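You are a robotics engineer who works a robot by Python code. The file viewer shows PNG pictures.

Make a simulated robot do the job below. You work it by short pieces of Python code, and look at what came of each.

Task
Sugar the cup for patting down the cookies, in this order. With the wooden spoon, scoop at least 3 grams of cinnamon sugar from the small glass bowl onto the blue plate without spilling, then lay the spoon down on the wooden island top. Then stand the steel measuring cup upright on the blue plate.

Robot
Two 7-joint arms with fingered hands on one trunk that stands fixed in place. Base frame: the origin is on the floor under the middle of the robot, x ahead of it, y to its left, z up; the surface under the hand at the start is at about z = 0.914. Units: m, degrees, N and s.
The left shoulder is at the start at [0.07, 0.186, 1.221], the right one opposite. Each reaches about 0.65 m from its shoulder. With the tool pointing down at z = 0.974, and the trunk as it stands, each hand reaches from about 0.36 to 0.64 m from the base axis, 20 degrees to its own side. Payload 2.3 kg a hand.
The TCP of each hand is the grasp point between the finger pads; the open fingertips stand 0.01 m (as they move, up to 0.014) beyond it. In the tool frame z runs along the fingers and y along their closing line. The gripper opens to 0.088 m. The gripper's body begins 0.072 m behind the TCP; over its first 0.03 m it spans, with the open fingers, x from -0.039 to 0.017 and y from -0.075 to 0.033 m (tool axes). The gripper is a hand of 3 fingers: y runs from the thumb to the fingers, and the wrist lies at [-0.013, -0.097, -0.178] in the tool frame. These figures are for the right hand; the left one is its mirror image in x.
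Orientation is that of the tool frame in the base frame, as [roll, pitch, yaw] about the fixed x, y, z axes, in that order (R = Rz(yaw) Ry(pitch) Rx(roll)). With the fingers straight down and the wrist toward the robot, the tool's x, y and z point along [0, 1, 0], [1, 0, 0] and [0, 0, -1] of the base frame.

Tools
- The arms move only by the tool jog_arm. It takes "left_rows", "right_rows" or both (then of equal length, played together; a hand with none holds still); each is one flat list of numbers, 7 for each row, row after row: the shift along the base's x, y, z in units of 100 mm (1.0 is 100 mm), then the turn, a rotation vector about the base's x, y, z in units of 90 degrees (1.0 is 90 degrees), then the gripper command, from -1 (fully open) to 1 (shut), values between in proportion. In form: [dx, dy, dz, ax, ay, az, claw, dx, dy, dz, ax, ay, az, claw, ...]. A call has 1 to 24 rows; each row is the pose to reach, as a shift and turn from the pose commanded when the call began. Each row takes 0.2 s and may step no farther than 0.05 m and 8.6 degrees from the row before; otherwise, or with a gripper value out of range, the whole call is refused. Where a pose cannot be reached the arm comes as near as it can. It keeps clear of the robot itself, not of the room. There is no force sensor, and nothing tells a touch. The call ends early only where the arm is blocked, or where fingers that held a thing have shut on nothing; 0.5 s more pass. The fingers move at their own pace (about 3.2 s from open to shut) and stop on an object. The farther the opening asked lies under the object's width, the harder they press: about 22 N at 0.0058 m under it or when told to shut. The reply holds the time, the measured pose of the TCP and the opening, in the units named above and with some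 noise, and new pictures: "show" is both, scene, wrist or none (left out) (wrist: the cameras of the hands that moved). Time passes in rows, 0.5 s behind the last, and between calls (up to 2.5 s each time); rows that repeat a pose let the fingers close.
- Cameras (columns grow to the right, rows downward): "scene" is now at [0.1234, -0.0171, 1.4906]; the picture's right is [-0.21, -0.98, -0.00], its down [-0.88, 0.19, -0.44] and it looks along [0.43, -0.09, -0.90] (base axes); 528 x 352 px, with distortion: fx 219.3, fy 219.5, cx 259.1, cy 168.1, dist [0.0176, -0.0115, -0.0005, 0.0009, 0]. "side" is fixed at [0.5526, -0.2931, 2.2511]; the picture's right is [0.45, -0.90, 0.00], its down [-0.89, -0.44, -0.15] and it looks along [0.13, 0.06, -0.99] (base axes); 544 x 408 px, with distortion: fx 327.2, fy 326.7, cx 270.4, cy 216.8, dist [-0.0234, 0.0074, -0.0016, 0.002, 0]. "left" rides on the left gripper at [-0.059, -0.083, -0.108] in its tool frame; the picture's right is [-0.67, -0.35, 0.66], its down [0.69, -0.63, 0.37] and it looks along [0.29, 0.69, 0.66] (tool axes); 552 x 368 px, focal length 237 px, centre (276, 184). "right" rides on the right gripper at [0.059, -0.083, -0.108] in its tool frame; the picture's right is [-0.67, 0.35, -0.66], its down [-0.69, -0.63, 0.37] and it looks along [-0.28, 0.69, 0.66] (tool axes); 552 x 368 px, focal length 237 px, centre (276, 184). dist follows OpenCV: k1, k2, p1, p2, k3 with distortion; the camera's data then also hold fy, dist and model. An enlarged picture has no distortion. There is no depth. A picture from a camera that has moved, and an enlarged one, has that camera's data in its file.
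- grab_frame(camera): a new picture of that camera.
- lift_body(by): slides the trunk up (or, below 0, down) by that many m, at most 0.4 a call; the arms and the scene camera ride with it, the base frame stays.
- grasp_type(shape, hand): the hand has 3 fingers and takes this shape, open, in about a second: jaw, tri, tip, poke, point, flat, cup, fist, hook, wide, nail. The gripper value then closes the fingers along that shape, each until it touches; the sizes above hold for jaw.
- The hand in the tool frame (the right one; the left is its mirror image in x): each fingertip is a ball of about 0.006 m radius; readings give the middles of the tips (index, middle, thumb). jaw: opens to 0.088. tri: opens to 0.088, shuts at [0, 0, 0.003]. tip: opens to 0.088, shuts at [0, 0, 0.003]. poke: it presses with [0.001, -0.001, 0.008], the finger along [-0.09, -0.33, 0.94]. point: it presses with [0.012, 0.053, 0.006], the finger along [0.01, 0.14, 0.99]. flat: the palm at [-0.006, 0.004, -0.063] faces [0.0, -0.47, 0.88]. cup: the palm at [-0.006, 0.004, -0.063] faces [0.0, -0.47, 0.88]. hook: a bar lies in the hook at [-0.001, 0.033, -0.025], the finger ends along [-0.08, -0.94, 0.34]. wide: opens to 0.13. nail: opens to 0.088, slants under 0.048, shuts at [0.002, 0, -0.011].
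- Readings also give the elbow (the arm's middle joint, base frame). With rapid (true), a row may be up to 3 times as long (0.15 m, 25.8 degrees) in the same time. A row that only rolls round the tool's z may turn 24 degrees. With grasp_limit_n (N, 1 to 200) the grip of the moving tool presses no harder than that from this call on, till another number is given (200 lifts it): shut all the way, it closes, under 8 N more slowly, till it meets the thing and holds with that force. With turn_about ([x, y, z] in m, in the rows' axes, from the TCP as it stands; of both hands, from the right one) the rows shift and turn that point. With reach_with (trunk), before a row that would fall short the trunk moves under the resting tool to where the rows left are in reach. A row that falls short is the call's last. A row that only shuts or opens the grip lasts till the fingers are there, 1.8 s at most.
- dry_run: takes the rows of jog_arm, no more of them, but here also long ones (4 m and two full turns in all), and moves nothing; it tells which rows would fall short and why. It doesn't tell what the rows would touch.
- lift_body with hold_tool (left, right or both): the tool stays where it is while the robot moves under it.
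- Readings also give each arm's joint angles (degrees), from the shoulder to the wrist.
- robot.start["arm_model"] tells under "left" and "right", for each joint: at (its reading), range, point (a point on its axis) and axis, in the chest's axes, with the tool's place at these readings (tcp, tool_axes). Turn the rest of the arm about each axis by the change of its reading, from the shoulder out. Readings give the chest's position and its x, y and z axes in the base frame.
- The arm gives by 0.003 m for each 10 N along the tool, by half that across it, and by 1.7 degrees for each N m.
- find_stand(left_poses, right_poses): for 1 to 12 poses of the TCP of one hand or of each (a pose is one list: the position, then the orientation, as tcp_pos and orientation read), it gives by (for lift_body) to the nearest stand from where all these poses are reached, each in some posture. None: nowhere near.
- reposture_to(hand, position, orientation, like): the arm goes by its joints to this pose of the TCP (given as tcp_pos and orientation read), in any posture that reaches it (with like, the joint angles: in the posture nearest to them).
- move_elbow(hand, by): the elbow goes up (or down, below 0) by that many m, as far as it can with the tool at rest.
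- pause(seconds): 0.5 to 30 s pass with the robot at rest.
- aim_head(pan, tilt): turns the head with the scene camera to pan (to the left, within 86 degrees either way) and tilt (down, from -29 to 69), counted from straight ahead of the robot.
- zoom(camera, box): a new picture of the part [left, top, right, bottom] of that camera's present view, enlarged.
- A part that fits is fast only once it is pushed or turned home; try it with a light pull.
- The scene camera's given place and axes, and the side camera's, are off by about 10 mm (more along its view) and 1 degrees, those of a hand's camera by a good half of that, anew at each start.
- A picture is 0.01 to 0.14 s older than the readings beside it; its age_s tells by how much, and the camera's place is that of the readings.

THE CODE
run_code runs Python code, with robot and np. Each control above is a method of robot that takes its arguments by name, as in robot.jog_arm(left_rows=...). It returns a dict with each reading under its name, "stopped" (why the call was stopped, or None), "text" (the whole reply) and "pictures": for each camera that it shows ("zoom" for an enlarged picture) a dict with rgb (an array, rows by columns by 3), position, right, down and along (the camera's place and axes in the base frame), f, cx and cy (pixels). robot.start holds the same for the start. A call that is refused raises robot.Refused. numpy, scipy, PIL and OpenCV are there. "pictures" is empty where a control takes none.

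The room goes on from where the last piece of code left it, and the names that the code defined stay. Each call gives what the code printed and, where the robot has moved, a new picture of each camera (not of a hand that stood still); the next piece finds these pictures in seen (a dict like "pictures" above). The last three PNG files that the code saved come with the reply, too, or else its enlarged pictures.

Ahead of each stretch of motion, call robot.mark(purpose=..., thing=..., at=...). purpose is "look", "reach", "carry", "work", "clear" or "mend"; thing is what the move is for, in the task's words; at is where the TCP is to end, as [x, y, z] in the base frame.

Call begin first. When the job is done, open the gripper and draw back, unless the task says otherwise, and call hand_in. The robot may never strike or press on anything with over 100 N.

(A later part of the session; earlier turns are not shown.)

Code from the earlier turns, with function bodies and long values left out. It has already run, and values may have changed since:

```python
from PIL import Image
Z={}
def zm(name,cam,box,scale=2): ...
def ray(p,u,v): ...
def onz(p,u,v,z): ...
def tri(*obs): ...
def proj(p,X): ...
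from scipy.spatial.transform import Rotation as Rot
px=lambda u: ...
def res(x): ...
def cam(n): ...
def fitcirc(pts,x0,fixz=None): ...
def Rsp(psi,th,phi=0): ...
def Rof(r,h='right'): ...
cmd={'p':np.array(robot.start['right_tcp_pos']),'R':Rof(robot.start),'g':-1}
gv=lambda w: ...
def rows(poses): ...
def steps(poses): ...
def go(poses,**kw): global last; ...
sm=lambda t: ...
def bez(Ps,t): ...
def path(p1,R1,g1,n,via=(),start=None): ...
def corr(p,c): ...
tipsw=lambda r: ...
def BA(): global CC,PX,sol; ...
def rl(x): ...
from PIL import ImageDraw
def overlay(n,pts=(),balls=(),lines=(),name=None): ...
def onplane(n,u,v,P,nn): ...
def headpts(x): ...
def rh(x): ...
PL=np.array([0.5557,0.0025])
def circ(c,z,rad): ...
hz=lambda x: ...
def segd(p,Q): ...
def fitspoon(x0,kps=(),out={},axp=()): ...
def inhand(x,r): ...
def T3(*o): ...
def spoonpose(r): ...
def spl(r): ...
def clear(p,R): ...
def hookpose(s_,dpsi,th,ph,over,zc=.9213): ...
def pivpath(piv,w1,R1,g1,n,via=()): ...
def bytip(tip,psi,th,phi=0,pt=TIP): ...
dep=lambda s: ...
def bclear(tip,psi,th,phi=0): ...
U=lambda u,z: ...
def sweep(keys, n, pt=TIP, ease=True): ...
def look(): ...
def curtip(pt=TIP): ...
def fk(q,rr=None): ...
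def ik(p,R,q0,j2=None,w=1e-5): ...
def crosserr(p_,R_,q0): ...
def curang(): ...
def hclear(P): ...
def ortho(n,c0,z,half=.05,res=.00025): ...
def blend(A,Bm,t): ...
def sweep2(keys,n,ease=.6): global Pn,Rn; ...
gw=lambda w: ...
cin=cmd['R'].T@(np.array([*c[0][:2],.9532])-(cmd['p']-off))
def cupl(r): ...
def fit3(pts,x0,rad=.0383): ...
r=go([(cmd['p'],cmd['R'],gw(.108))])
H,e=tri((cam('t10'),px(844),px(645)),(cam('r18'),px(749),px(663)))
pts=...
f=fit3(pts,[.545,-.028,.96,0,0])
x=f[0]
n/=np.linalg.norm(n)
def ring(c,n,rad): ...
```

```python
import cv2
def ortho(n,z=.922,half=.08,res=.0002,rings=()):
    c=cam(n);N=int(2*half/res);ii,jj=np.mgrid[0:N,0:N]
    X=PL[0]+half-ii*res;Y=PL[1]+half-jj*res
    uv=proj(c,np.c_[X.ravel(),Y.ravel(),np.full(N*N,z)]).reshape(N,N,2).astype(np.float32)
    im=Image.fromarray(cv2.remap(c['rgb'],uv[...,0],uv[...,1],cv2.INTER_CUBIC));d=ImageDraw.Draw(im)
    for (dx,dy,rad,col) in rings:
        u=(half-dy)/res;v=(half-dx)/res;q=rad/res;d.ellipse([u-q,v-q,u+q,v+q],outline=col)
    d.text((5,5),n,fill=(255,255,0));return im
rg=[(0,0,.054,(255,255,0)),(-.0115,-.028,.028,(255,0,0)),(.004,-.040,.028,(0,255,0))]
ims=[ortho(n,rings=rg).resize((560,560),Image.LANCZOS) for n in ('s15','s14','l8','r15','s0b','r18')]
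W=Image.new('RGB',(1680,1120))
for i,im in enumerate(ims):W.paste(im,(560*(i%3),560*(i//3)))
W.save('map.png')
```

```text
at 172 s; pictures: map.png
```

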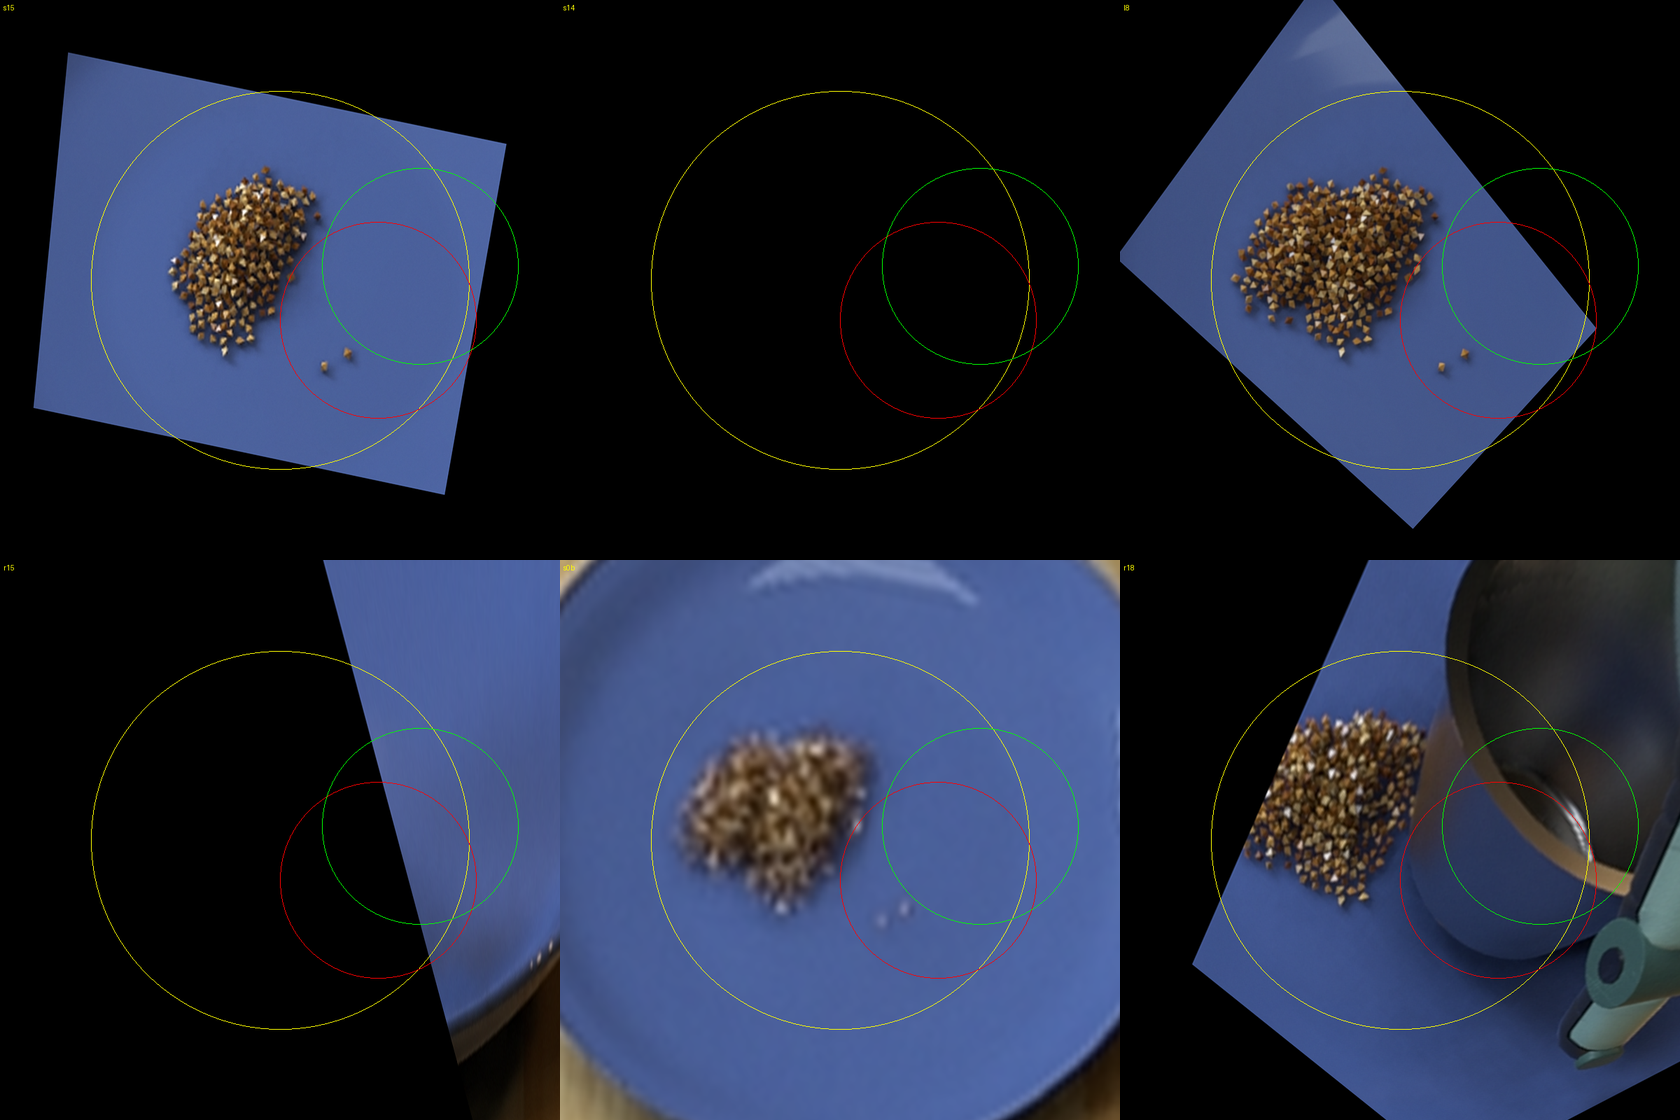

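```python
for n in ('r14','r15','s14'): overlay(n,name=n+'o')
print(cin, r['right_tcp_pos'])
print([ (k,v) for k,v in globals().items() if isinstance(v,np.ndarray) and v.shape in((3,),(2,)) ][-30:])
```

```text
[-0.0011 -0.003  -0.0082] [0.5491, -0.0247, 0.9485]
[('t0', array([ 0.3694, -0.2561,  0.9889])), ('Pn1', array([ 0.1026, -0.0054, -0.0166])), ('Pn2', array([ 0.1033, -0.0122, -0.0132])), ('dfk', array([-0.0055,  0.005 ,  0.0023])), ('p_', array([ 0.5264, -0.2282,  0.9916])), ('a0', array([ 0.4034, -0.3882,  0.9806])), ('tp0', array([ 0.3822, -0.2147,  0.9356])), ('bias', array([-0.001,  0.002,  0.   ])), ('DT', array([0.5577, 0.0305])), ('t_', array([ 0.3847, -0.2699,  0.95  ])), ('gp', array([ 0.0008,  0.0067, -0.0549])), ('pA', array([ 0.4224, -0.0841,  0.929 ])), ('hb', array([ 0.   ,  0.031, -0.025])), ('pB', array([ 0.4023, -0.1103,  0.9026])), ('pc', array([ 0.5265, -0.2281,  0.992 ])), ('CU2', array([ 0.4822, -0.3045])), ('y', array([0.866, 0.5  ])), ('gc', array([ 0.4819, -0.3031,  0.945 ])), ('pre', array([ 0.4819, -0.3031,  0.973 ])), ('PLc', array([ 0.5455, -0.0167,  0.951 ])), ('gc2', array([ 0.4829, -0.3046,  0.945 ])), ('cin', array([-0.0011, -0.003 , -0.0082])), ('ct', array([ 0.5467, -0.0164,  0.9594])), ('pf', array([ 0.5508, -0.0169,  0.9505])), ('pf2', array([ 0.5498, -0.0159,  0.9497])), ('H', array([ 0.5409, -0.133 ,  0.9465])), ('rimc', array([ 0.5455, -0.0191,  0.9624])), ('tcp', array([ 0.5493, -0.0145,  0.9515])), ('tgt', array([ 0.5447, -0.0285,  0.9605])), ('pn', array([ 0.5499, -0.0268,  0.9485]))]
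at 172 s; pictures: r14o.png, r15o.png, s14o.png
```

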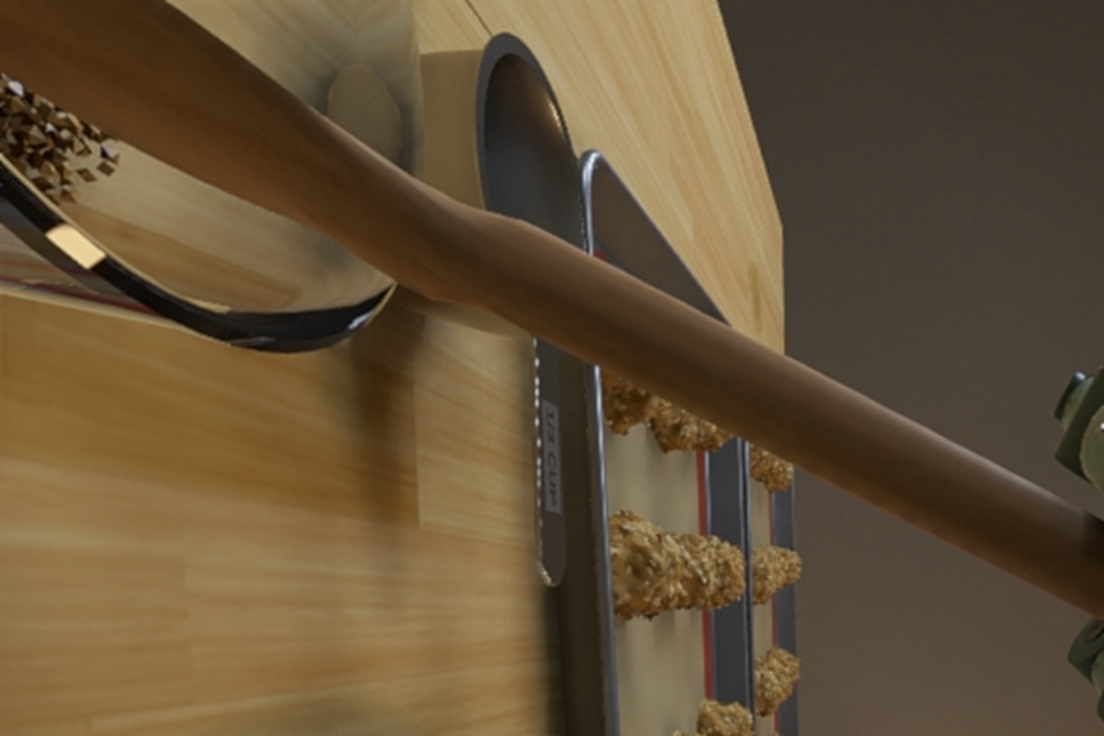

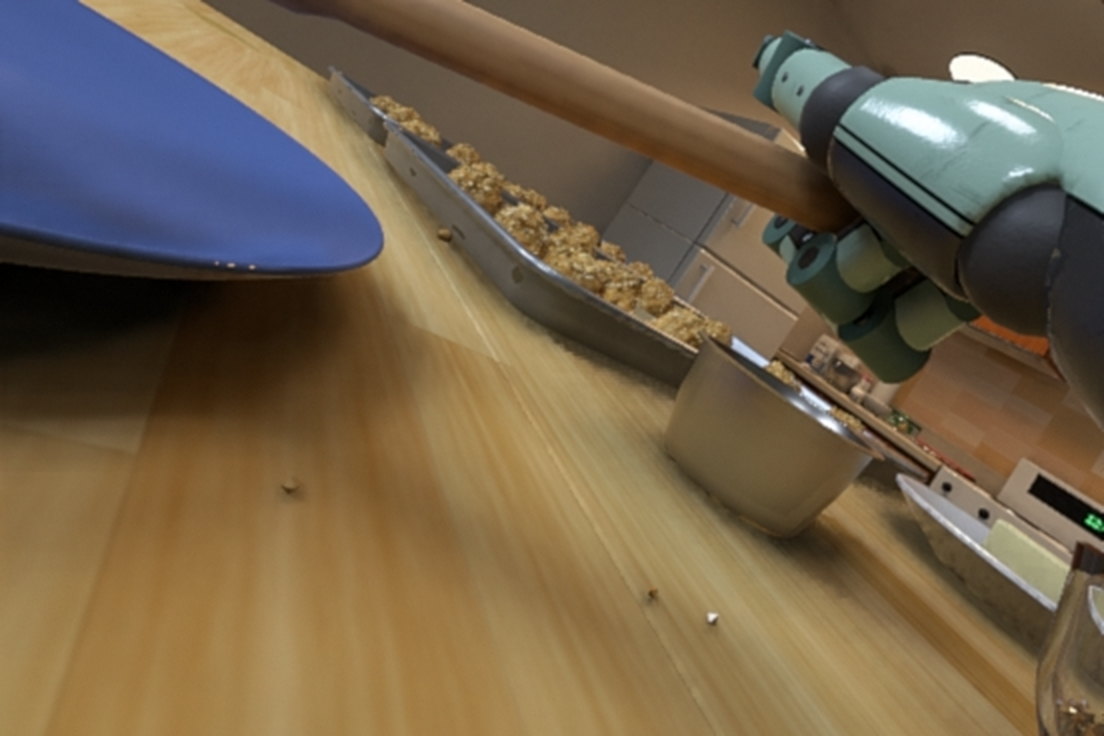

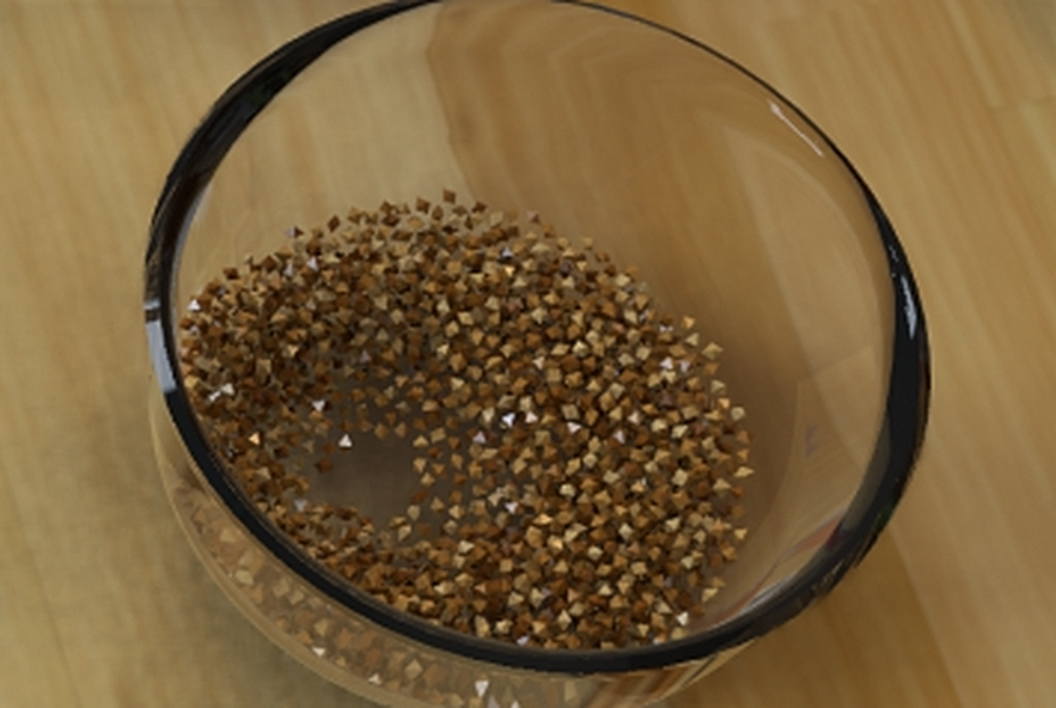

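```python
print('island',fit3({'r14':[(503,33),(484,55),(476,110),(478,170),(486,205),(530,52),(560,110),(578,180),(583,240)]},[.52,-.23,.953,0,0]))
for dp in ([.016,-.0125,.001],):
  for th in (9.5,6,12):
    pn2=cmd['p']+dp
    P=path(pn2,Rsp(96,th,0),cmd['g'],8,via=[cmd['p']+[0,0,.009],pn2+[0,0,.009]])
    print(th,robot.dry_run(right_rows=rows(P))['text'])
```

```text
island (array([ 0.5614, -0.2127,  0.9408, -0.0156, -0.0278]), array([-0.8941, -1.5932]), np.float64(0.0003656642481195956))
9.5 every row is in reach
right fingertips at the last pose, as now bent (base frame): [[0.623, -0.026, 0.953], [0.625, -0.04, 0.954], [0.505, -0.043, 0.954]]
6 every row is in reach
right fingertips at the last pose, as now bent (base frame): [[0.623, -0.026, 0.953], [0.625, -0.041, 0.954], [0.505, -0.043, 0.954]]
12 every row is in reach
right fingertips at the last pose, as now bent (base frame): [[0.623, -0.026, 0.952], [0.625, -0.04, 0.955], [0.505, -0.043, 0.953]]
at 172 s; pictures: scene, side
```

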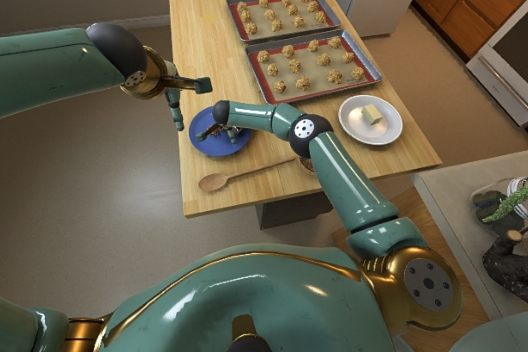

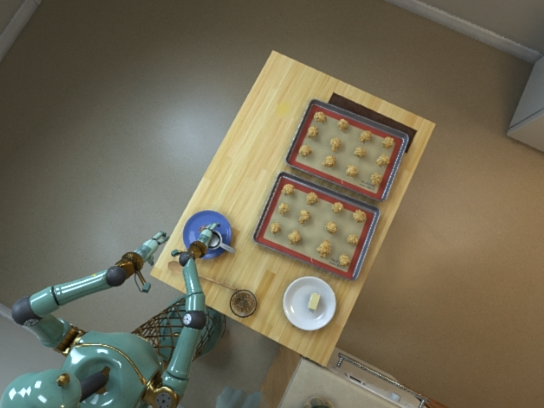

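```python
robot.mark(purpose='mend',thing='steel measuring cup',at=[float(v) for v in cmd['p']])
r=go([(cmd['p'],cmd['R'],1.0)],grasp_limit_n=8)
zm('s20','scene',[185,95,285,165])
zm('t20','side',[190,215,245,262])
zm('r20','right',[130,130,430,360])
```

```text
time_s: 175.8
right_tcp_pos: [0.5488, -0.0246, 0.9486]
right_orientation: [179.9, 9.3, 96.1]
right_opening: 0.064
right_shape: wide
right_fingertips: [[0.0049, 0.0197, 0.0023], [-0.0104, 0.021, 0.0041], [0.0011, -0.054, -0.0015]]
right_joint angles: [89.5, -3.8, 57.7, 48.7, 70.8, 49.2, -118.1]
right_elbow: [0.2982, -0.1494, 1.2044]
right joints allow a turn about the tool's z of: [20.0, -30.0]
trunk travel left (down, up): [-0.779, 0.061]
chest position: [0.0072, 0.0011, 1.2217]
chest axes: [[1.0, 0.0, -0.0052], [0.0, 1.0, -0.0005], [0.0052, 0.0005, 1.0]]
head pan, tilt: [-12.2, 63.6]
stopped None err [-0.0011  0.0022  0.0001] [ 0.2093 -0.077   0.1163]
at 177 s; pictures: scene, right, side, s20.png, t20.png, r20.png
```

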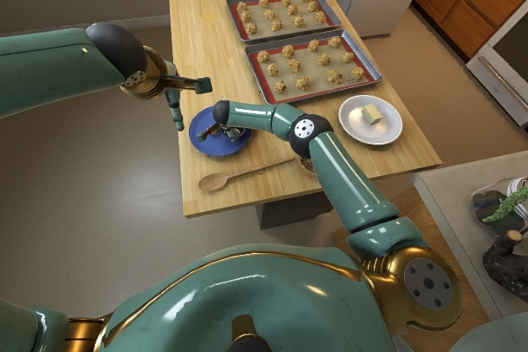

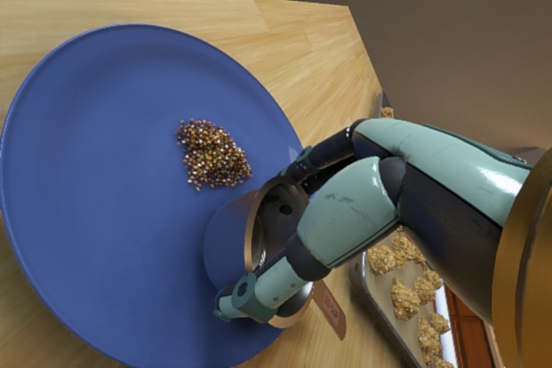

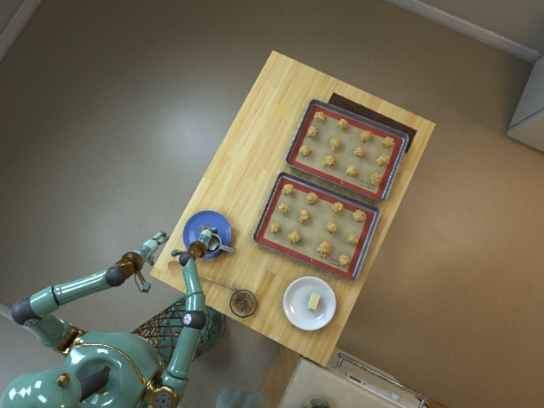

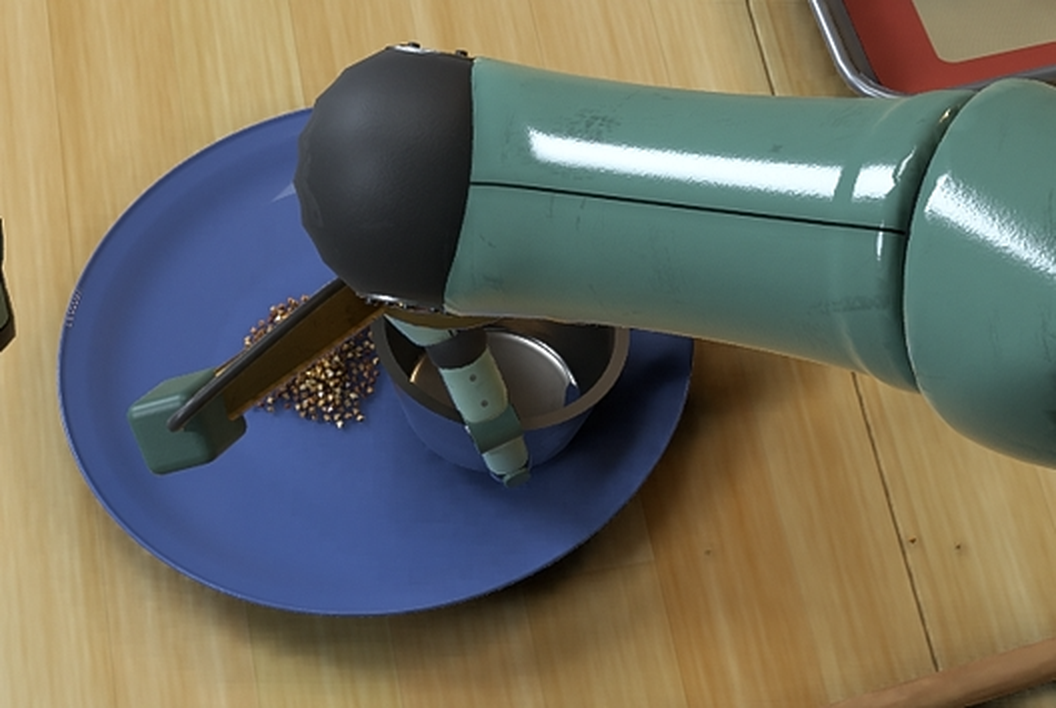

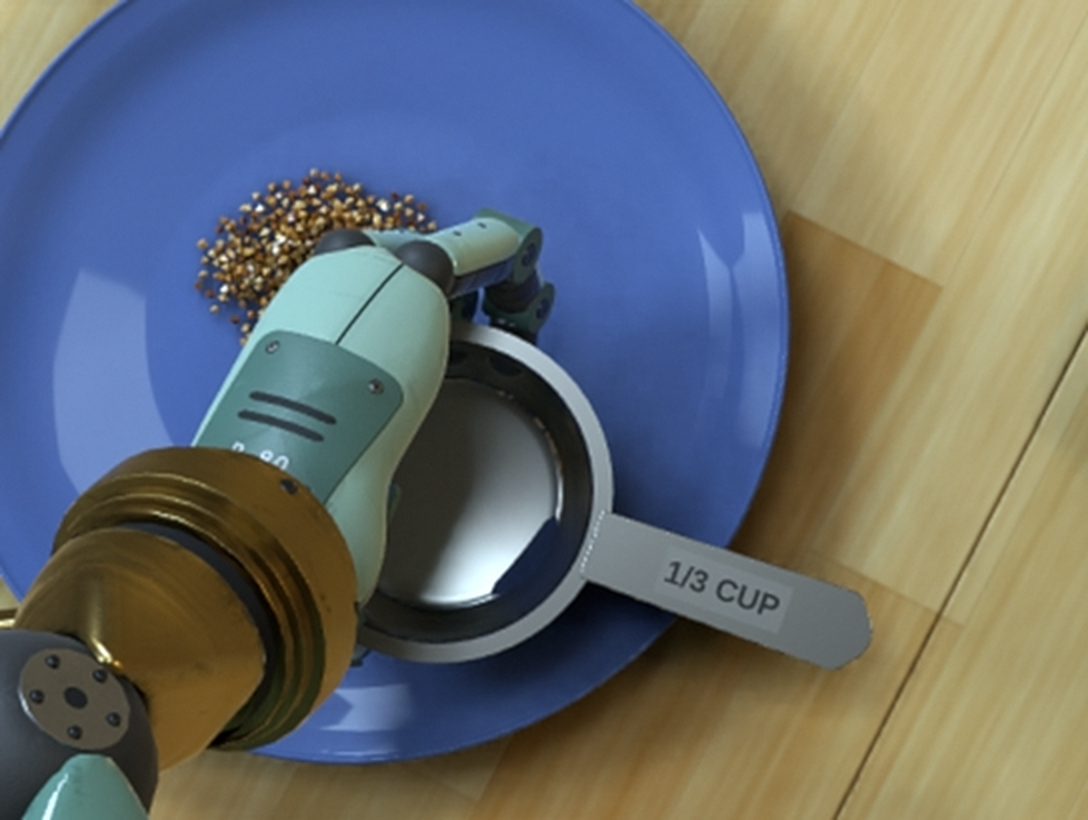

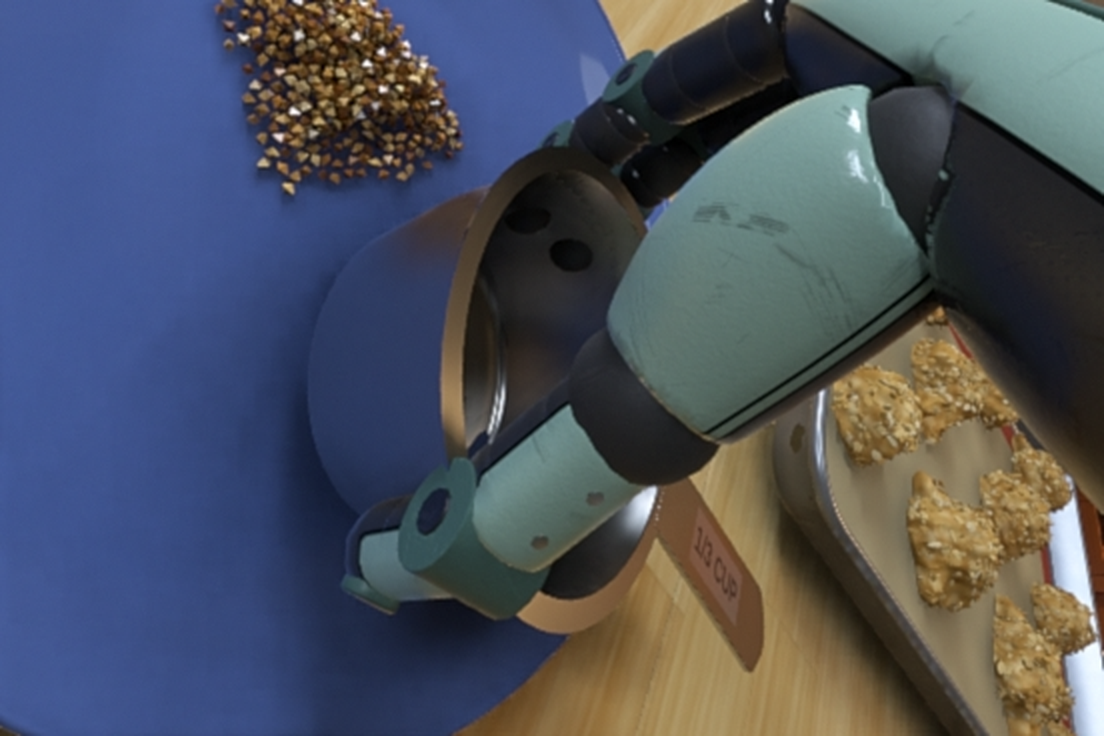

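```python
H,e=tri((cam('t20'),px(869),px(637)),(cam('r20'),px(757),px(665)));print('handle tip',H,e)
pts={'t20':[(460,322),(520,339),(580,390),(606,450),(611,500),(580,590),(520,645),(445,663),(380,650)],'r20':[(555,147),(520,160),(485,200),(458,260),(444,335),(441,400),(447,455),(560,633),(530,624),(605,619),(640,575),(610,172),(642,220)],'s20':[(372,330),(385,370),(420,405),(455,423),(540,428),(590,406),(618,375),(630,335)]}
f=fit3(pts,[.535,-.033,.96,0,0]);print(f)
print('mono',fit3({'r20':pts['r20']},f[0]))
print('s+t',fit3({k:pts[k] for k in('s20','t20')},f[0]))
print('r+t',fit3({k:pts[k] for k in('r20','t20')},f[0]))
x=f[0];n=np.array([x[3],x[4],1]);n/=np.linalg.norm(n)
for k in pts: overlay(k,lines=[ring(x[:3],n,.0383),ring(x[:3]-.0392*n,n,.027)],pts=[np.r_[PL+[-.020,-.019],.922],np.r_[PL+[-.024,-.013],.922]],name=k+'o')
print('bottom centre',x[:3]-.0392*n,(x[:3]-.0392*n)[:2]-PL, 'lowest',ring(x[:3]-.0392*n,n,.027)[:,2].min())
print('patch corner',tri((cam('t20'),px(551),px(518)),(cam('s20'),px(569),px(386))))
```

```text
handle tip [ 0.5442 -0.1376  0.9456] [np.float64(0.0011), np.float64(0.0011)]
(array([ 0.5319, -0.0361,  0.9645, -0.0084, -0.189 ]), array([ -0.4799, -10.7028]), np.float64(0.0014467209498173915))
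mono (array([ 0.5346, -0.036 ,  0.9642,  0.0313, -0.1624]), array([ 1.7901, -9.2239]), np.float64(0.00010058873098578706))
s+t (array([ 0.5317, -0.0365,  0.961 ,  0.016 , -0.0831]), array([ 0.918 , -4.7486]), np.float64(0.00046919674453050296))
r+t (array([ 0.5327, -0.0363,  0.9647,  0.0202, -0.1857]), array([  1.1596, -10.5207]), np.float64(0.0011041402587171991))
bottom centre [ 0.5322 -0.0288  0.926 ] [-0.0235 -0.0313] lowest 0.9210152285541032
patch corner (array([ 0.5367, -0.0543,  0.9186]), [np.float64(0.0001), np.float64(0.0001)])
at 177 s; pictures: t20o.png, r20o.png, s20o.png
```

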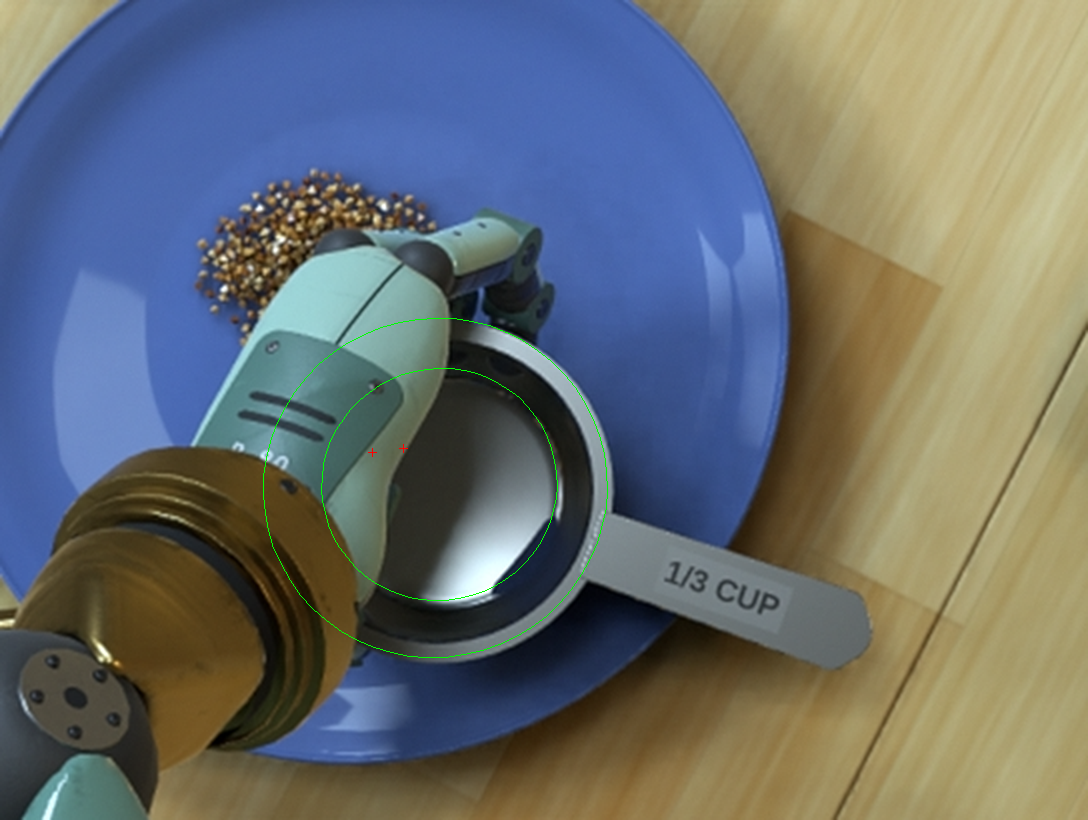

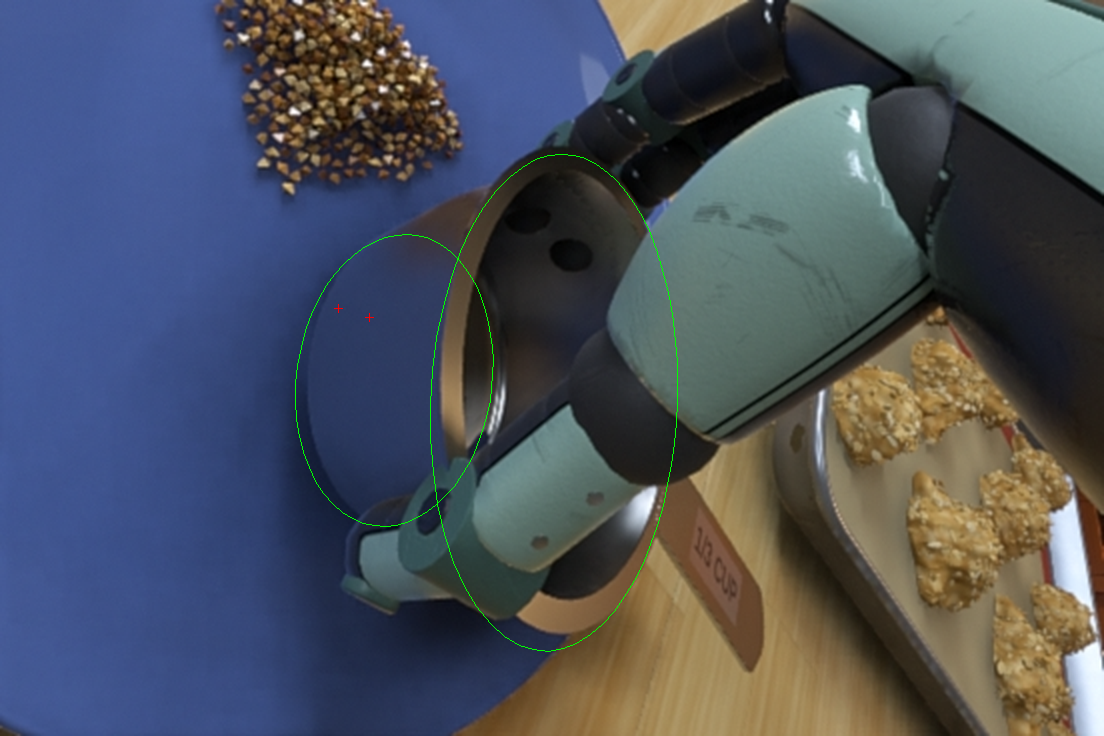

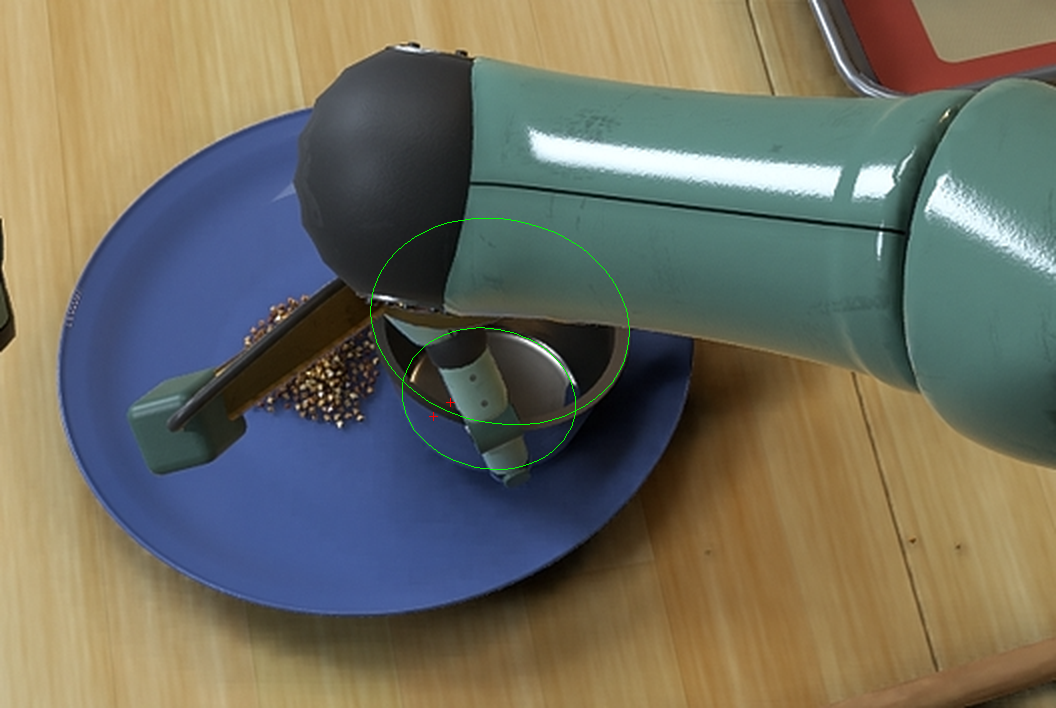

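```python
tcp=np.array(r['right_tcp_pos']);nC=np.array([0.024,-0.160,1]);nC/=np.linalg.norm(nC)
rimc=np.array([0.5319,-0.0364,0.9618])
ax=np.cross(nC,[0,0,1]);ang=np.arcsin(np.linalg.norm(ax));ax/=np.linalg.norm(ax);print(np.degrees(ang),ax)
off2=cmd['p']-tcp
opts={}
for frac,dpsi in ((1,0),(1,10),(1,20),(1,28),(.7,10),(.7,20)):
    Rn=Rot.from_euler('z',dpsi,degrees=True).as_matrix()@Rot.from_rotvec(ax*ang*frac).as_matrix()
    bot=np.r_[PL+[0.004,-0.0385],0.9205]
    pn2=bot-Rn@(rimc-.0392*nC-tcp)+off2
    P=path(pn2,Rn@cmd['R'],1.0,10,via=[cmd['p']+[0,0,.014],pn2+[0,0,.014]])
    opts[(frac,dpsi)]=P
    print(frac,dpsi,pn2,robot.dry_run(right_rows=rows(P))['text'][:500])
print([(j['at'],j['range']) for j in robot.start['arm_model']['right']['joints']] if 'joints' in robot.start['arm_model']['right'] else robot.start['arm_model']['right'])
```

```text
9.190247653911753 [-0.9889 -0.1483  0.    ]
1 0 [ 0.5781 -0.0286  0.9451] right hand would fall short: row 7, 8, 9, 10 (row 7: the arm is stretched; short by 0.008 m and 2.0 degrees; no clear posture reaches the last pose from here; it does with the tool turned by [23.0, -18.0, 7.0] degrees about the base axes; with reach_with the robot looks for a place from which the rows are in reach)
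right fingertips at the last pose, as now bent (base frame): [[0.594, -0.021, 0.94], [0.598, -0.034, 0.944], [0.522, -0.031, 0.945]]
1 10 [ 0.5761 -0.0257  0.9451] right hand would fall short: row 9, 10 (row 9: the arm is stretched; short by 0.003 m and 1.0 degrees; the last pose is in reach with the trunk moved by -0.05 m; with reach_with the robot looks for a place from which the rows are in reach)
right fingertips at the last pose, as now bent (base frame): [[0.591, -0.016, 0.94], [0.597, -0.028, 0.944], [0.522, -0.038, 0.945]]
1 20 [ 0.5737 -0.0233  0.9451] every row is in reach
right fingertips at the last pose, as now bent (base frame): [[0.587, -0.01, 0.94], [0.595, -0.021, 0.944], [0.523, -0.044, 0.945]]
1 28 [ 0.5715 -0.0216  0.9451] every row is in reach
right fingertips at the last pose, as now bent (base frame): [[0.583, -0.007, 0.94], [0.592, -0.017, 0.944], [0.524, -0.049, 0.945]]
0.7 10 [ 0.5765 -0.0269  0.9454] every row is in reach
right fingertips at the last pose, as now bent (base frame): [[0.592, -0.016, 0.94], [0.597, -0.029, 0.944], [0.522, -0.039, 0.946]]
0.7 20 [ 0.5743 -0.0243  0.9454] every row is in reach
right fingertips at the last pose, as now bent (base frame): [[0.588, -0.011, 0.94], [0.595, -0.022, 0.944], [0.523, -0.045, 0.946]]
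{'at': [170.59, 50.5, 22.34, 121.38, -80.43, -51.03, 51.49], 'range': [[-66.0, 170.0], [-23.0, 147.0], [-147.0, 147.0], [2.0, 144.0], [-164.0, 164.0], [-115.0, 115.0], [-172.0, 172.0]], 'point': [[0.0652, -0.1302, 0.0002], [0.0652, -0.184, 0.0003], [0.0722, -0.2369, 0.0435], [0.1105, -0.3547, 0.1475], [0.1759, -0.3259, 0.1476], [0.286, -0.2386, 0.1179], [0.3193, -0.2386, 0.0742]], 'axis': [[0.0, -1.0, 0.0016], [0.9872, -0.0003, -0.1596], [0.1015, -0.7706, 0.6291], [-0.2613, 0.5895, 0.7643], [0.7667, 0.6079, -0.2067], [0.6218, -0.6225, 0.4752], [0.6067, -0.0009, -0.7949]], 'slides': [False, False, False, False, False, False, False], 'tcp': [0.3839, -0.2261, -0.0594], 'tool_axes': [[0.0005, 1.0, -0.0008], [1.0, -0.0005, 0.0061], [0.0061, -0.0008, -1.0]]}
at 180 s; pictures: scene, side
```

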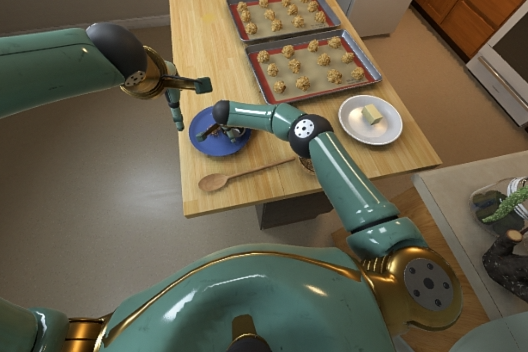

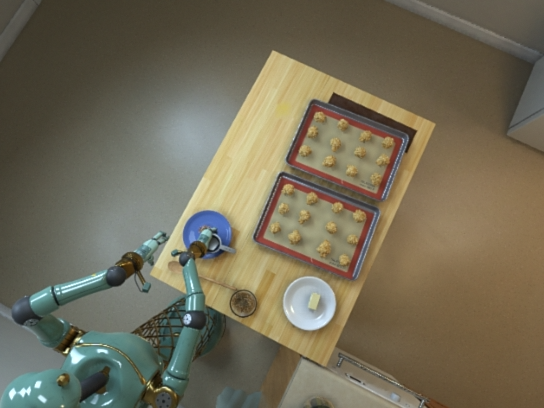

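```python
Rn=Rot.from_euler('z',21,degrees=True).as_matrix()@Rot.from_rotvec(ax*ang).as_matrix()
bot=np.r_[PL+[0.004,-0.039],0.9207]
pn2=bot-Rn@(rimc-.0392*nC-tcp)+off2
P=path(pn2,Rn@cmd['R'],1.0,10,via=[cmd['p']+[0,0,.015],pn2+[0,0,.015]])
robot.mark(purpose='mend',thing='steel measuring cup',at=[float(v) for v in pn2])
r=go(P)
zm('s21','scene',[185,95,285,165])
zm('t21','side',[190,215,245,262])
zm('r21','right',[130,130,430,360])
```

```text
time_s: 182.9
right_tcp_pos: [0.5724, -0.0199, 0.9453]
right_orientation: [179.7, 18.6, 117.0]
right_opening: 0.0606
right_shape: wide
right_fingertips: [[0.0049, 0.0175, 0.0043], [-0.0091, 0.0204, 0.0044], [0.0007, -0.0552, -0.0011]]
right_joint angles: [85.4, -6.4, 58.3, 37.6, 74.3, 39.1, -148.1]
right_elbow: [0.2917, -0.1424, 1.1908]
right joints allow a turn about the tool's z of: [30.0, -10.0]
trunk travel left (down, up): [-0.779, 0.061]
chest position: [0.0078, 0.0011, 1.2216]
chest axes: [[1.0, 0.0, -0.0058], [0.0, 1.0, -0.0005], [0.0058, 0.0005, 1.0]]
head pan, tilt: [-12.2, 63.6]
stopped None err [-0.0011  0.0036 -0.    ] [0.0178 0.1436 0.0637]
at 183 s; pictures: scene, right, side, s21.png, t21.png, r21.png
```

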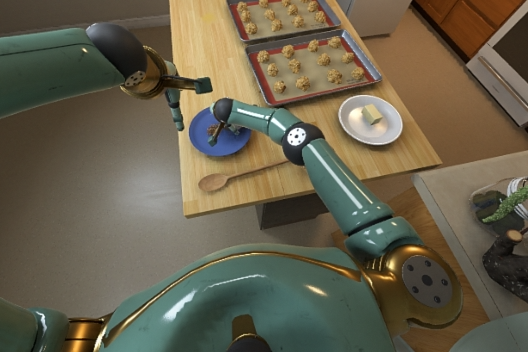

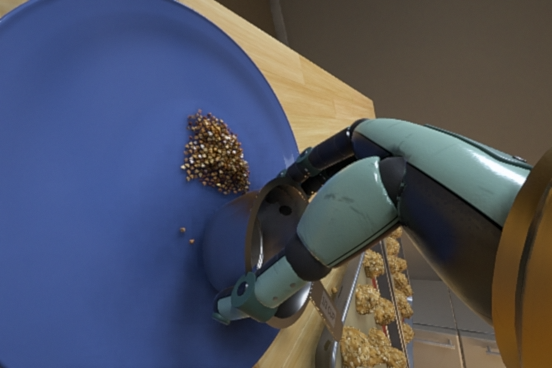

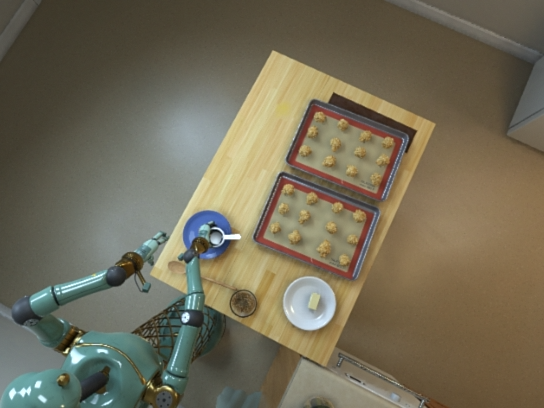

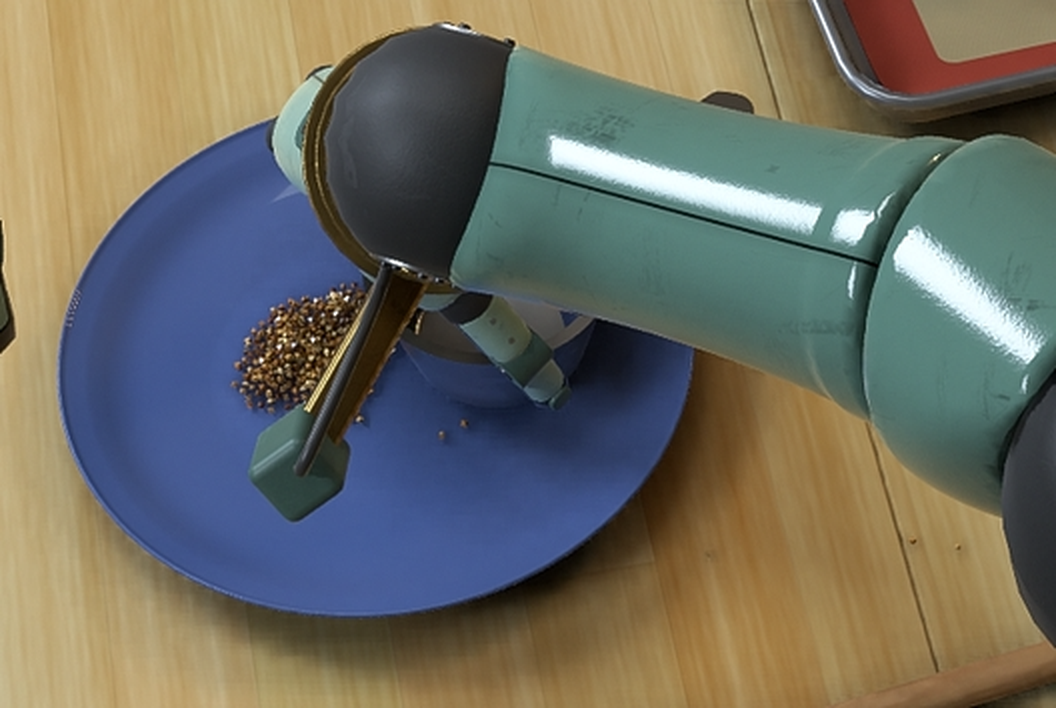

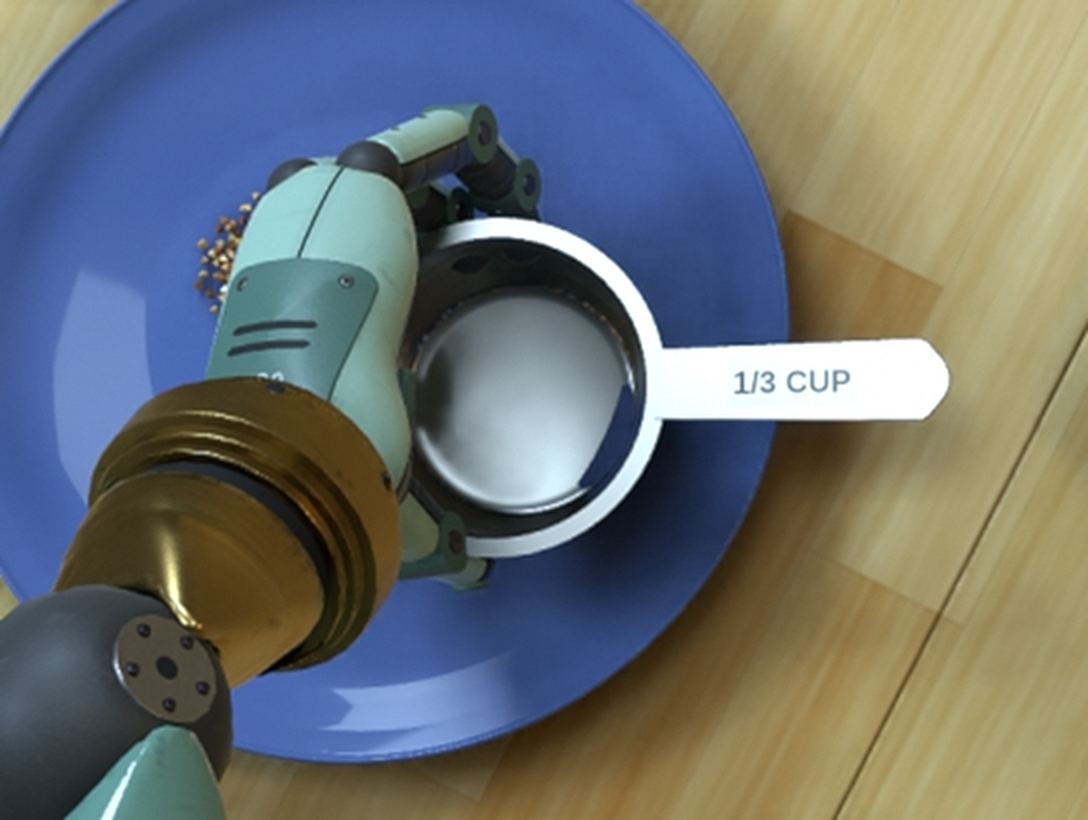

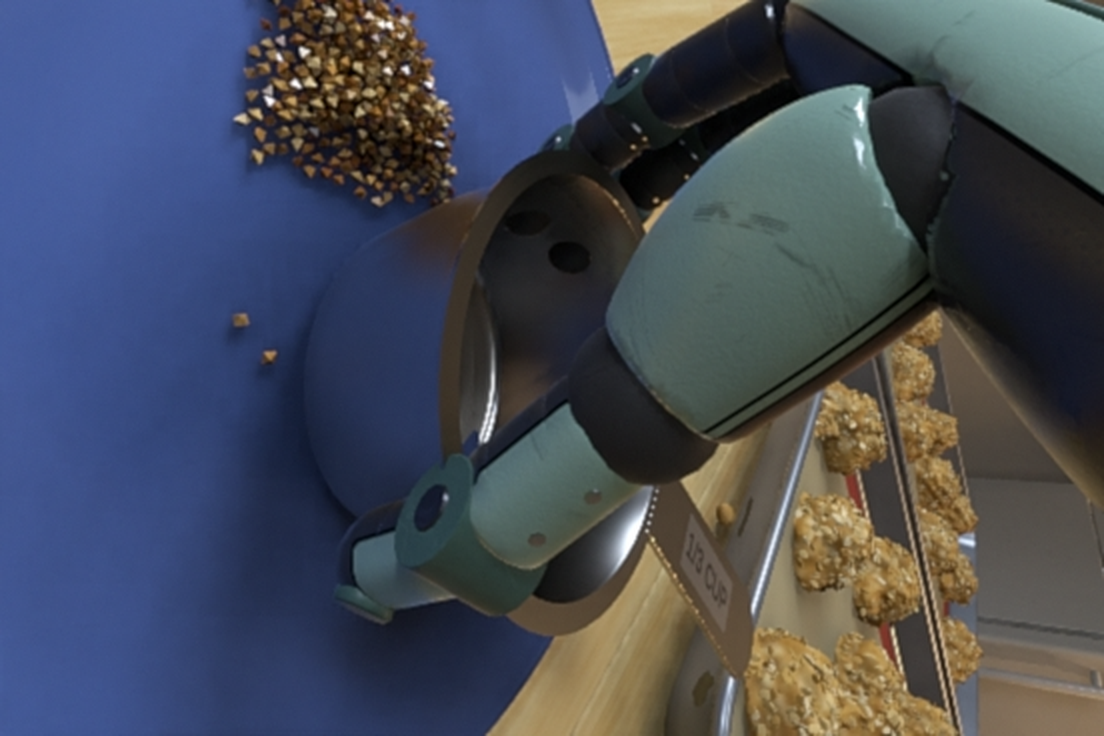

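```python
print('handle tip',tri((cam('t21'),px(949),px(379)),(cam('r21'),px(746),px(670))))
print('mono',fit3({'r21':[(555,150),(520,163),(485,202),(458,262),(444,335),(441,400),(445,455),(553,636),(522,627),(600,619),(636,572),(610,175),(641,222)]},[.56,-.036,.96,0,0]))
robot.mark(purpose='clear',thing='steel measuring cup',at=[float(v) for v in cmd['p']])
r=go([(cmd['p'],cmd['R'],gw(.125))])
zm('s22','scene',[185,95,285,165])
zm('t22','side',[190,215,245,262])
zm('r22','right',[130,130,430,360])
```

```text
handle tip (array([ 0.6044, -0.1292,  0.9588]), [np.float64(0.0013), np.float64(0.0013)])
mono (array([ 0.5597, -0.036 ,  0.962 ,  0.0103, -0.0129]), array([ 0.5873, -0.7413]), np.float64(9.678706781549055e-05))
time_s: 184.6
right_tcp_pos: [0.5724, -0.02, 0.9456]
right_orientation: [179.4, 18.5, 116.7]
right_opening: 0.1261
right_shape: wide
right_fingertips: [[0.0056, 0.0684, -0.0101], [-0.0087, 0.0683, -0.0092], [-0.0008, -0.0702, -0.0125]]
right_joint angles: [85.5, -6.4, 58.4, 37.6, 74.3, 39.2, -148.2]
right_elbow: [0.2917, -0.1424, 1.1908]
right joints allow a turn about the tool's z of: [30.0, -10.0]
trunk travel left (down, up): [-0.779, 0.061]
chest position: [0.0077, 0.0011, 1.2216]
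chest axes: [[1.0, 0.0, -0.0056], [0.0, 1.0, -0.0005], [0.0056, 0.0005, 1.0]]
head pan, tilt: [-12.2, 63.6]
stopped None err [-0.0011  0.0035  0.0003] [ 0.2356 -0.0652 -0.1405]
at 185 s; pictures: scene, right, side, s22.png, t22.png, r22.png
```

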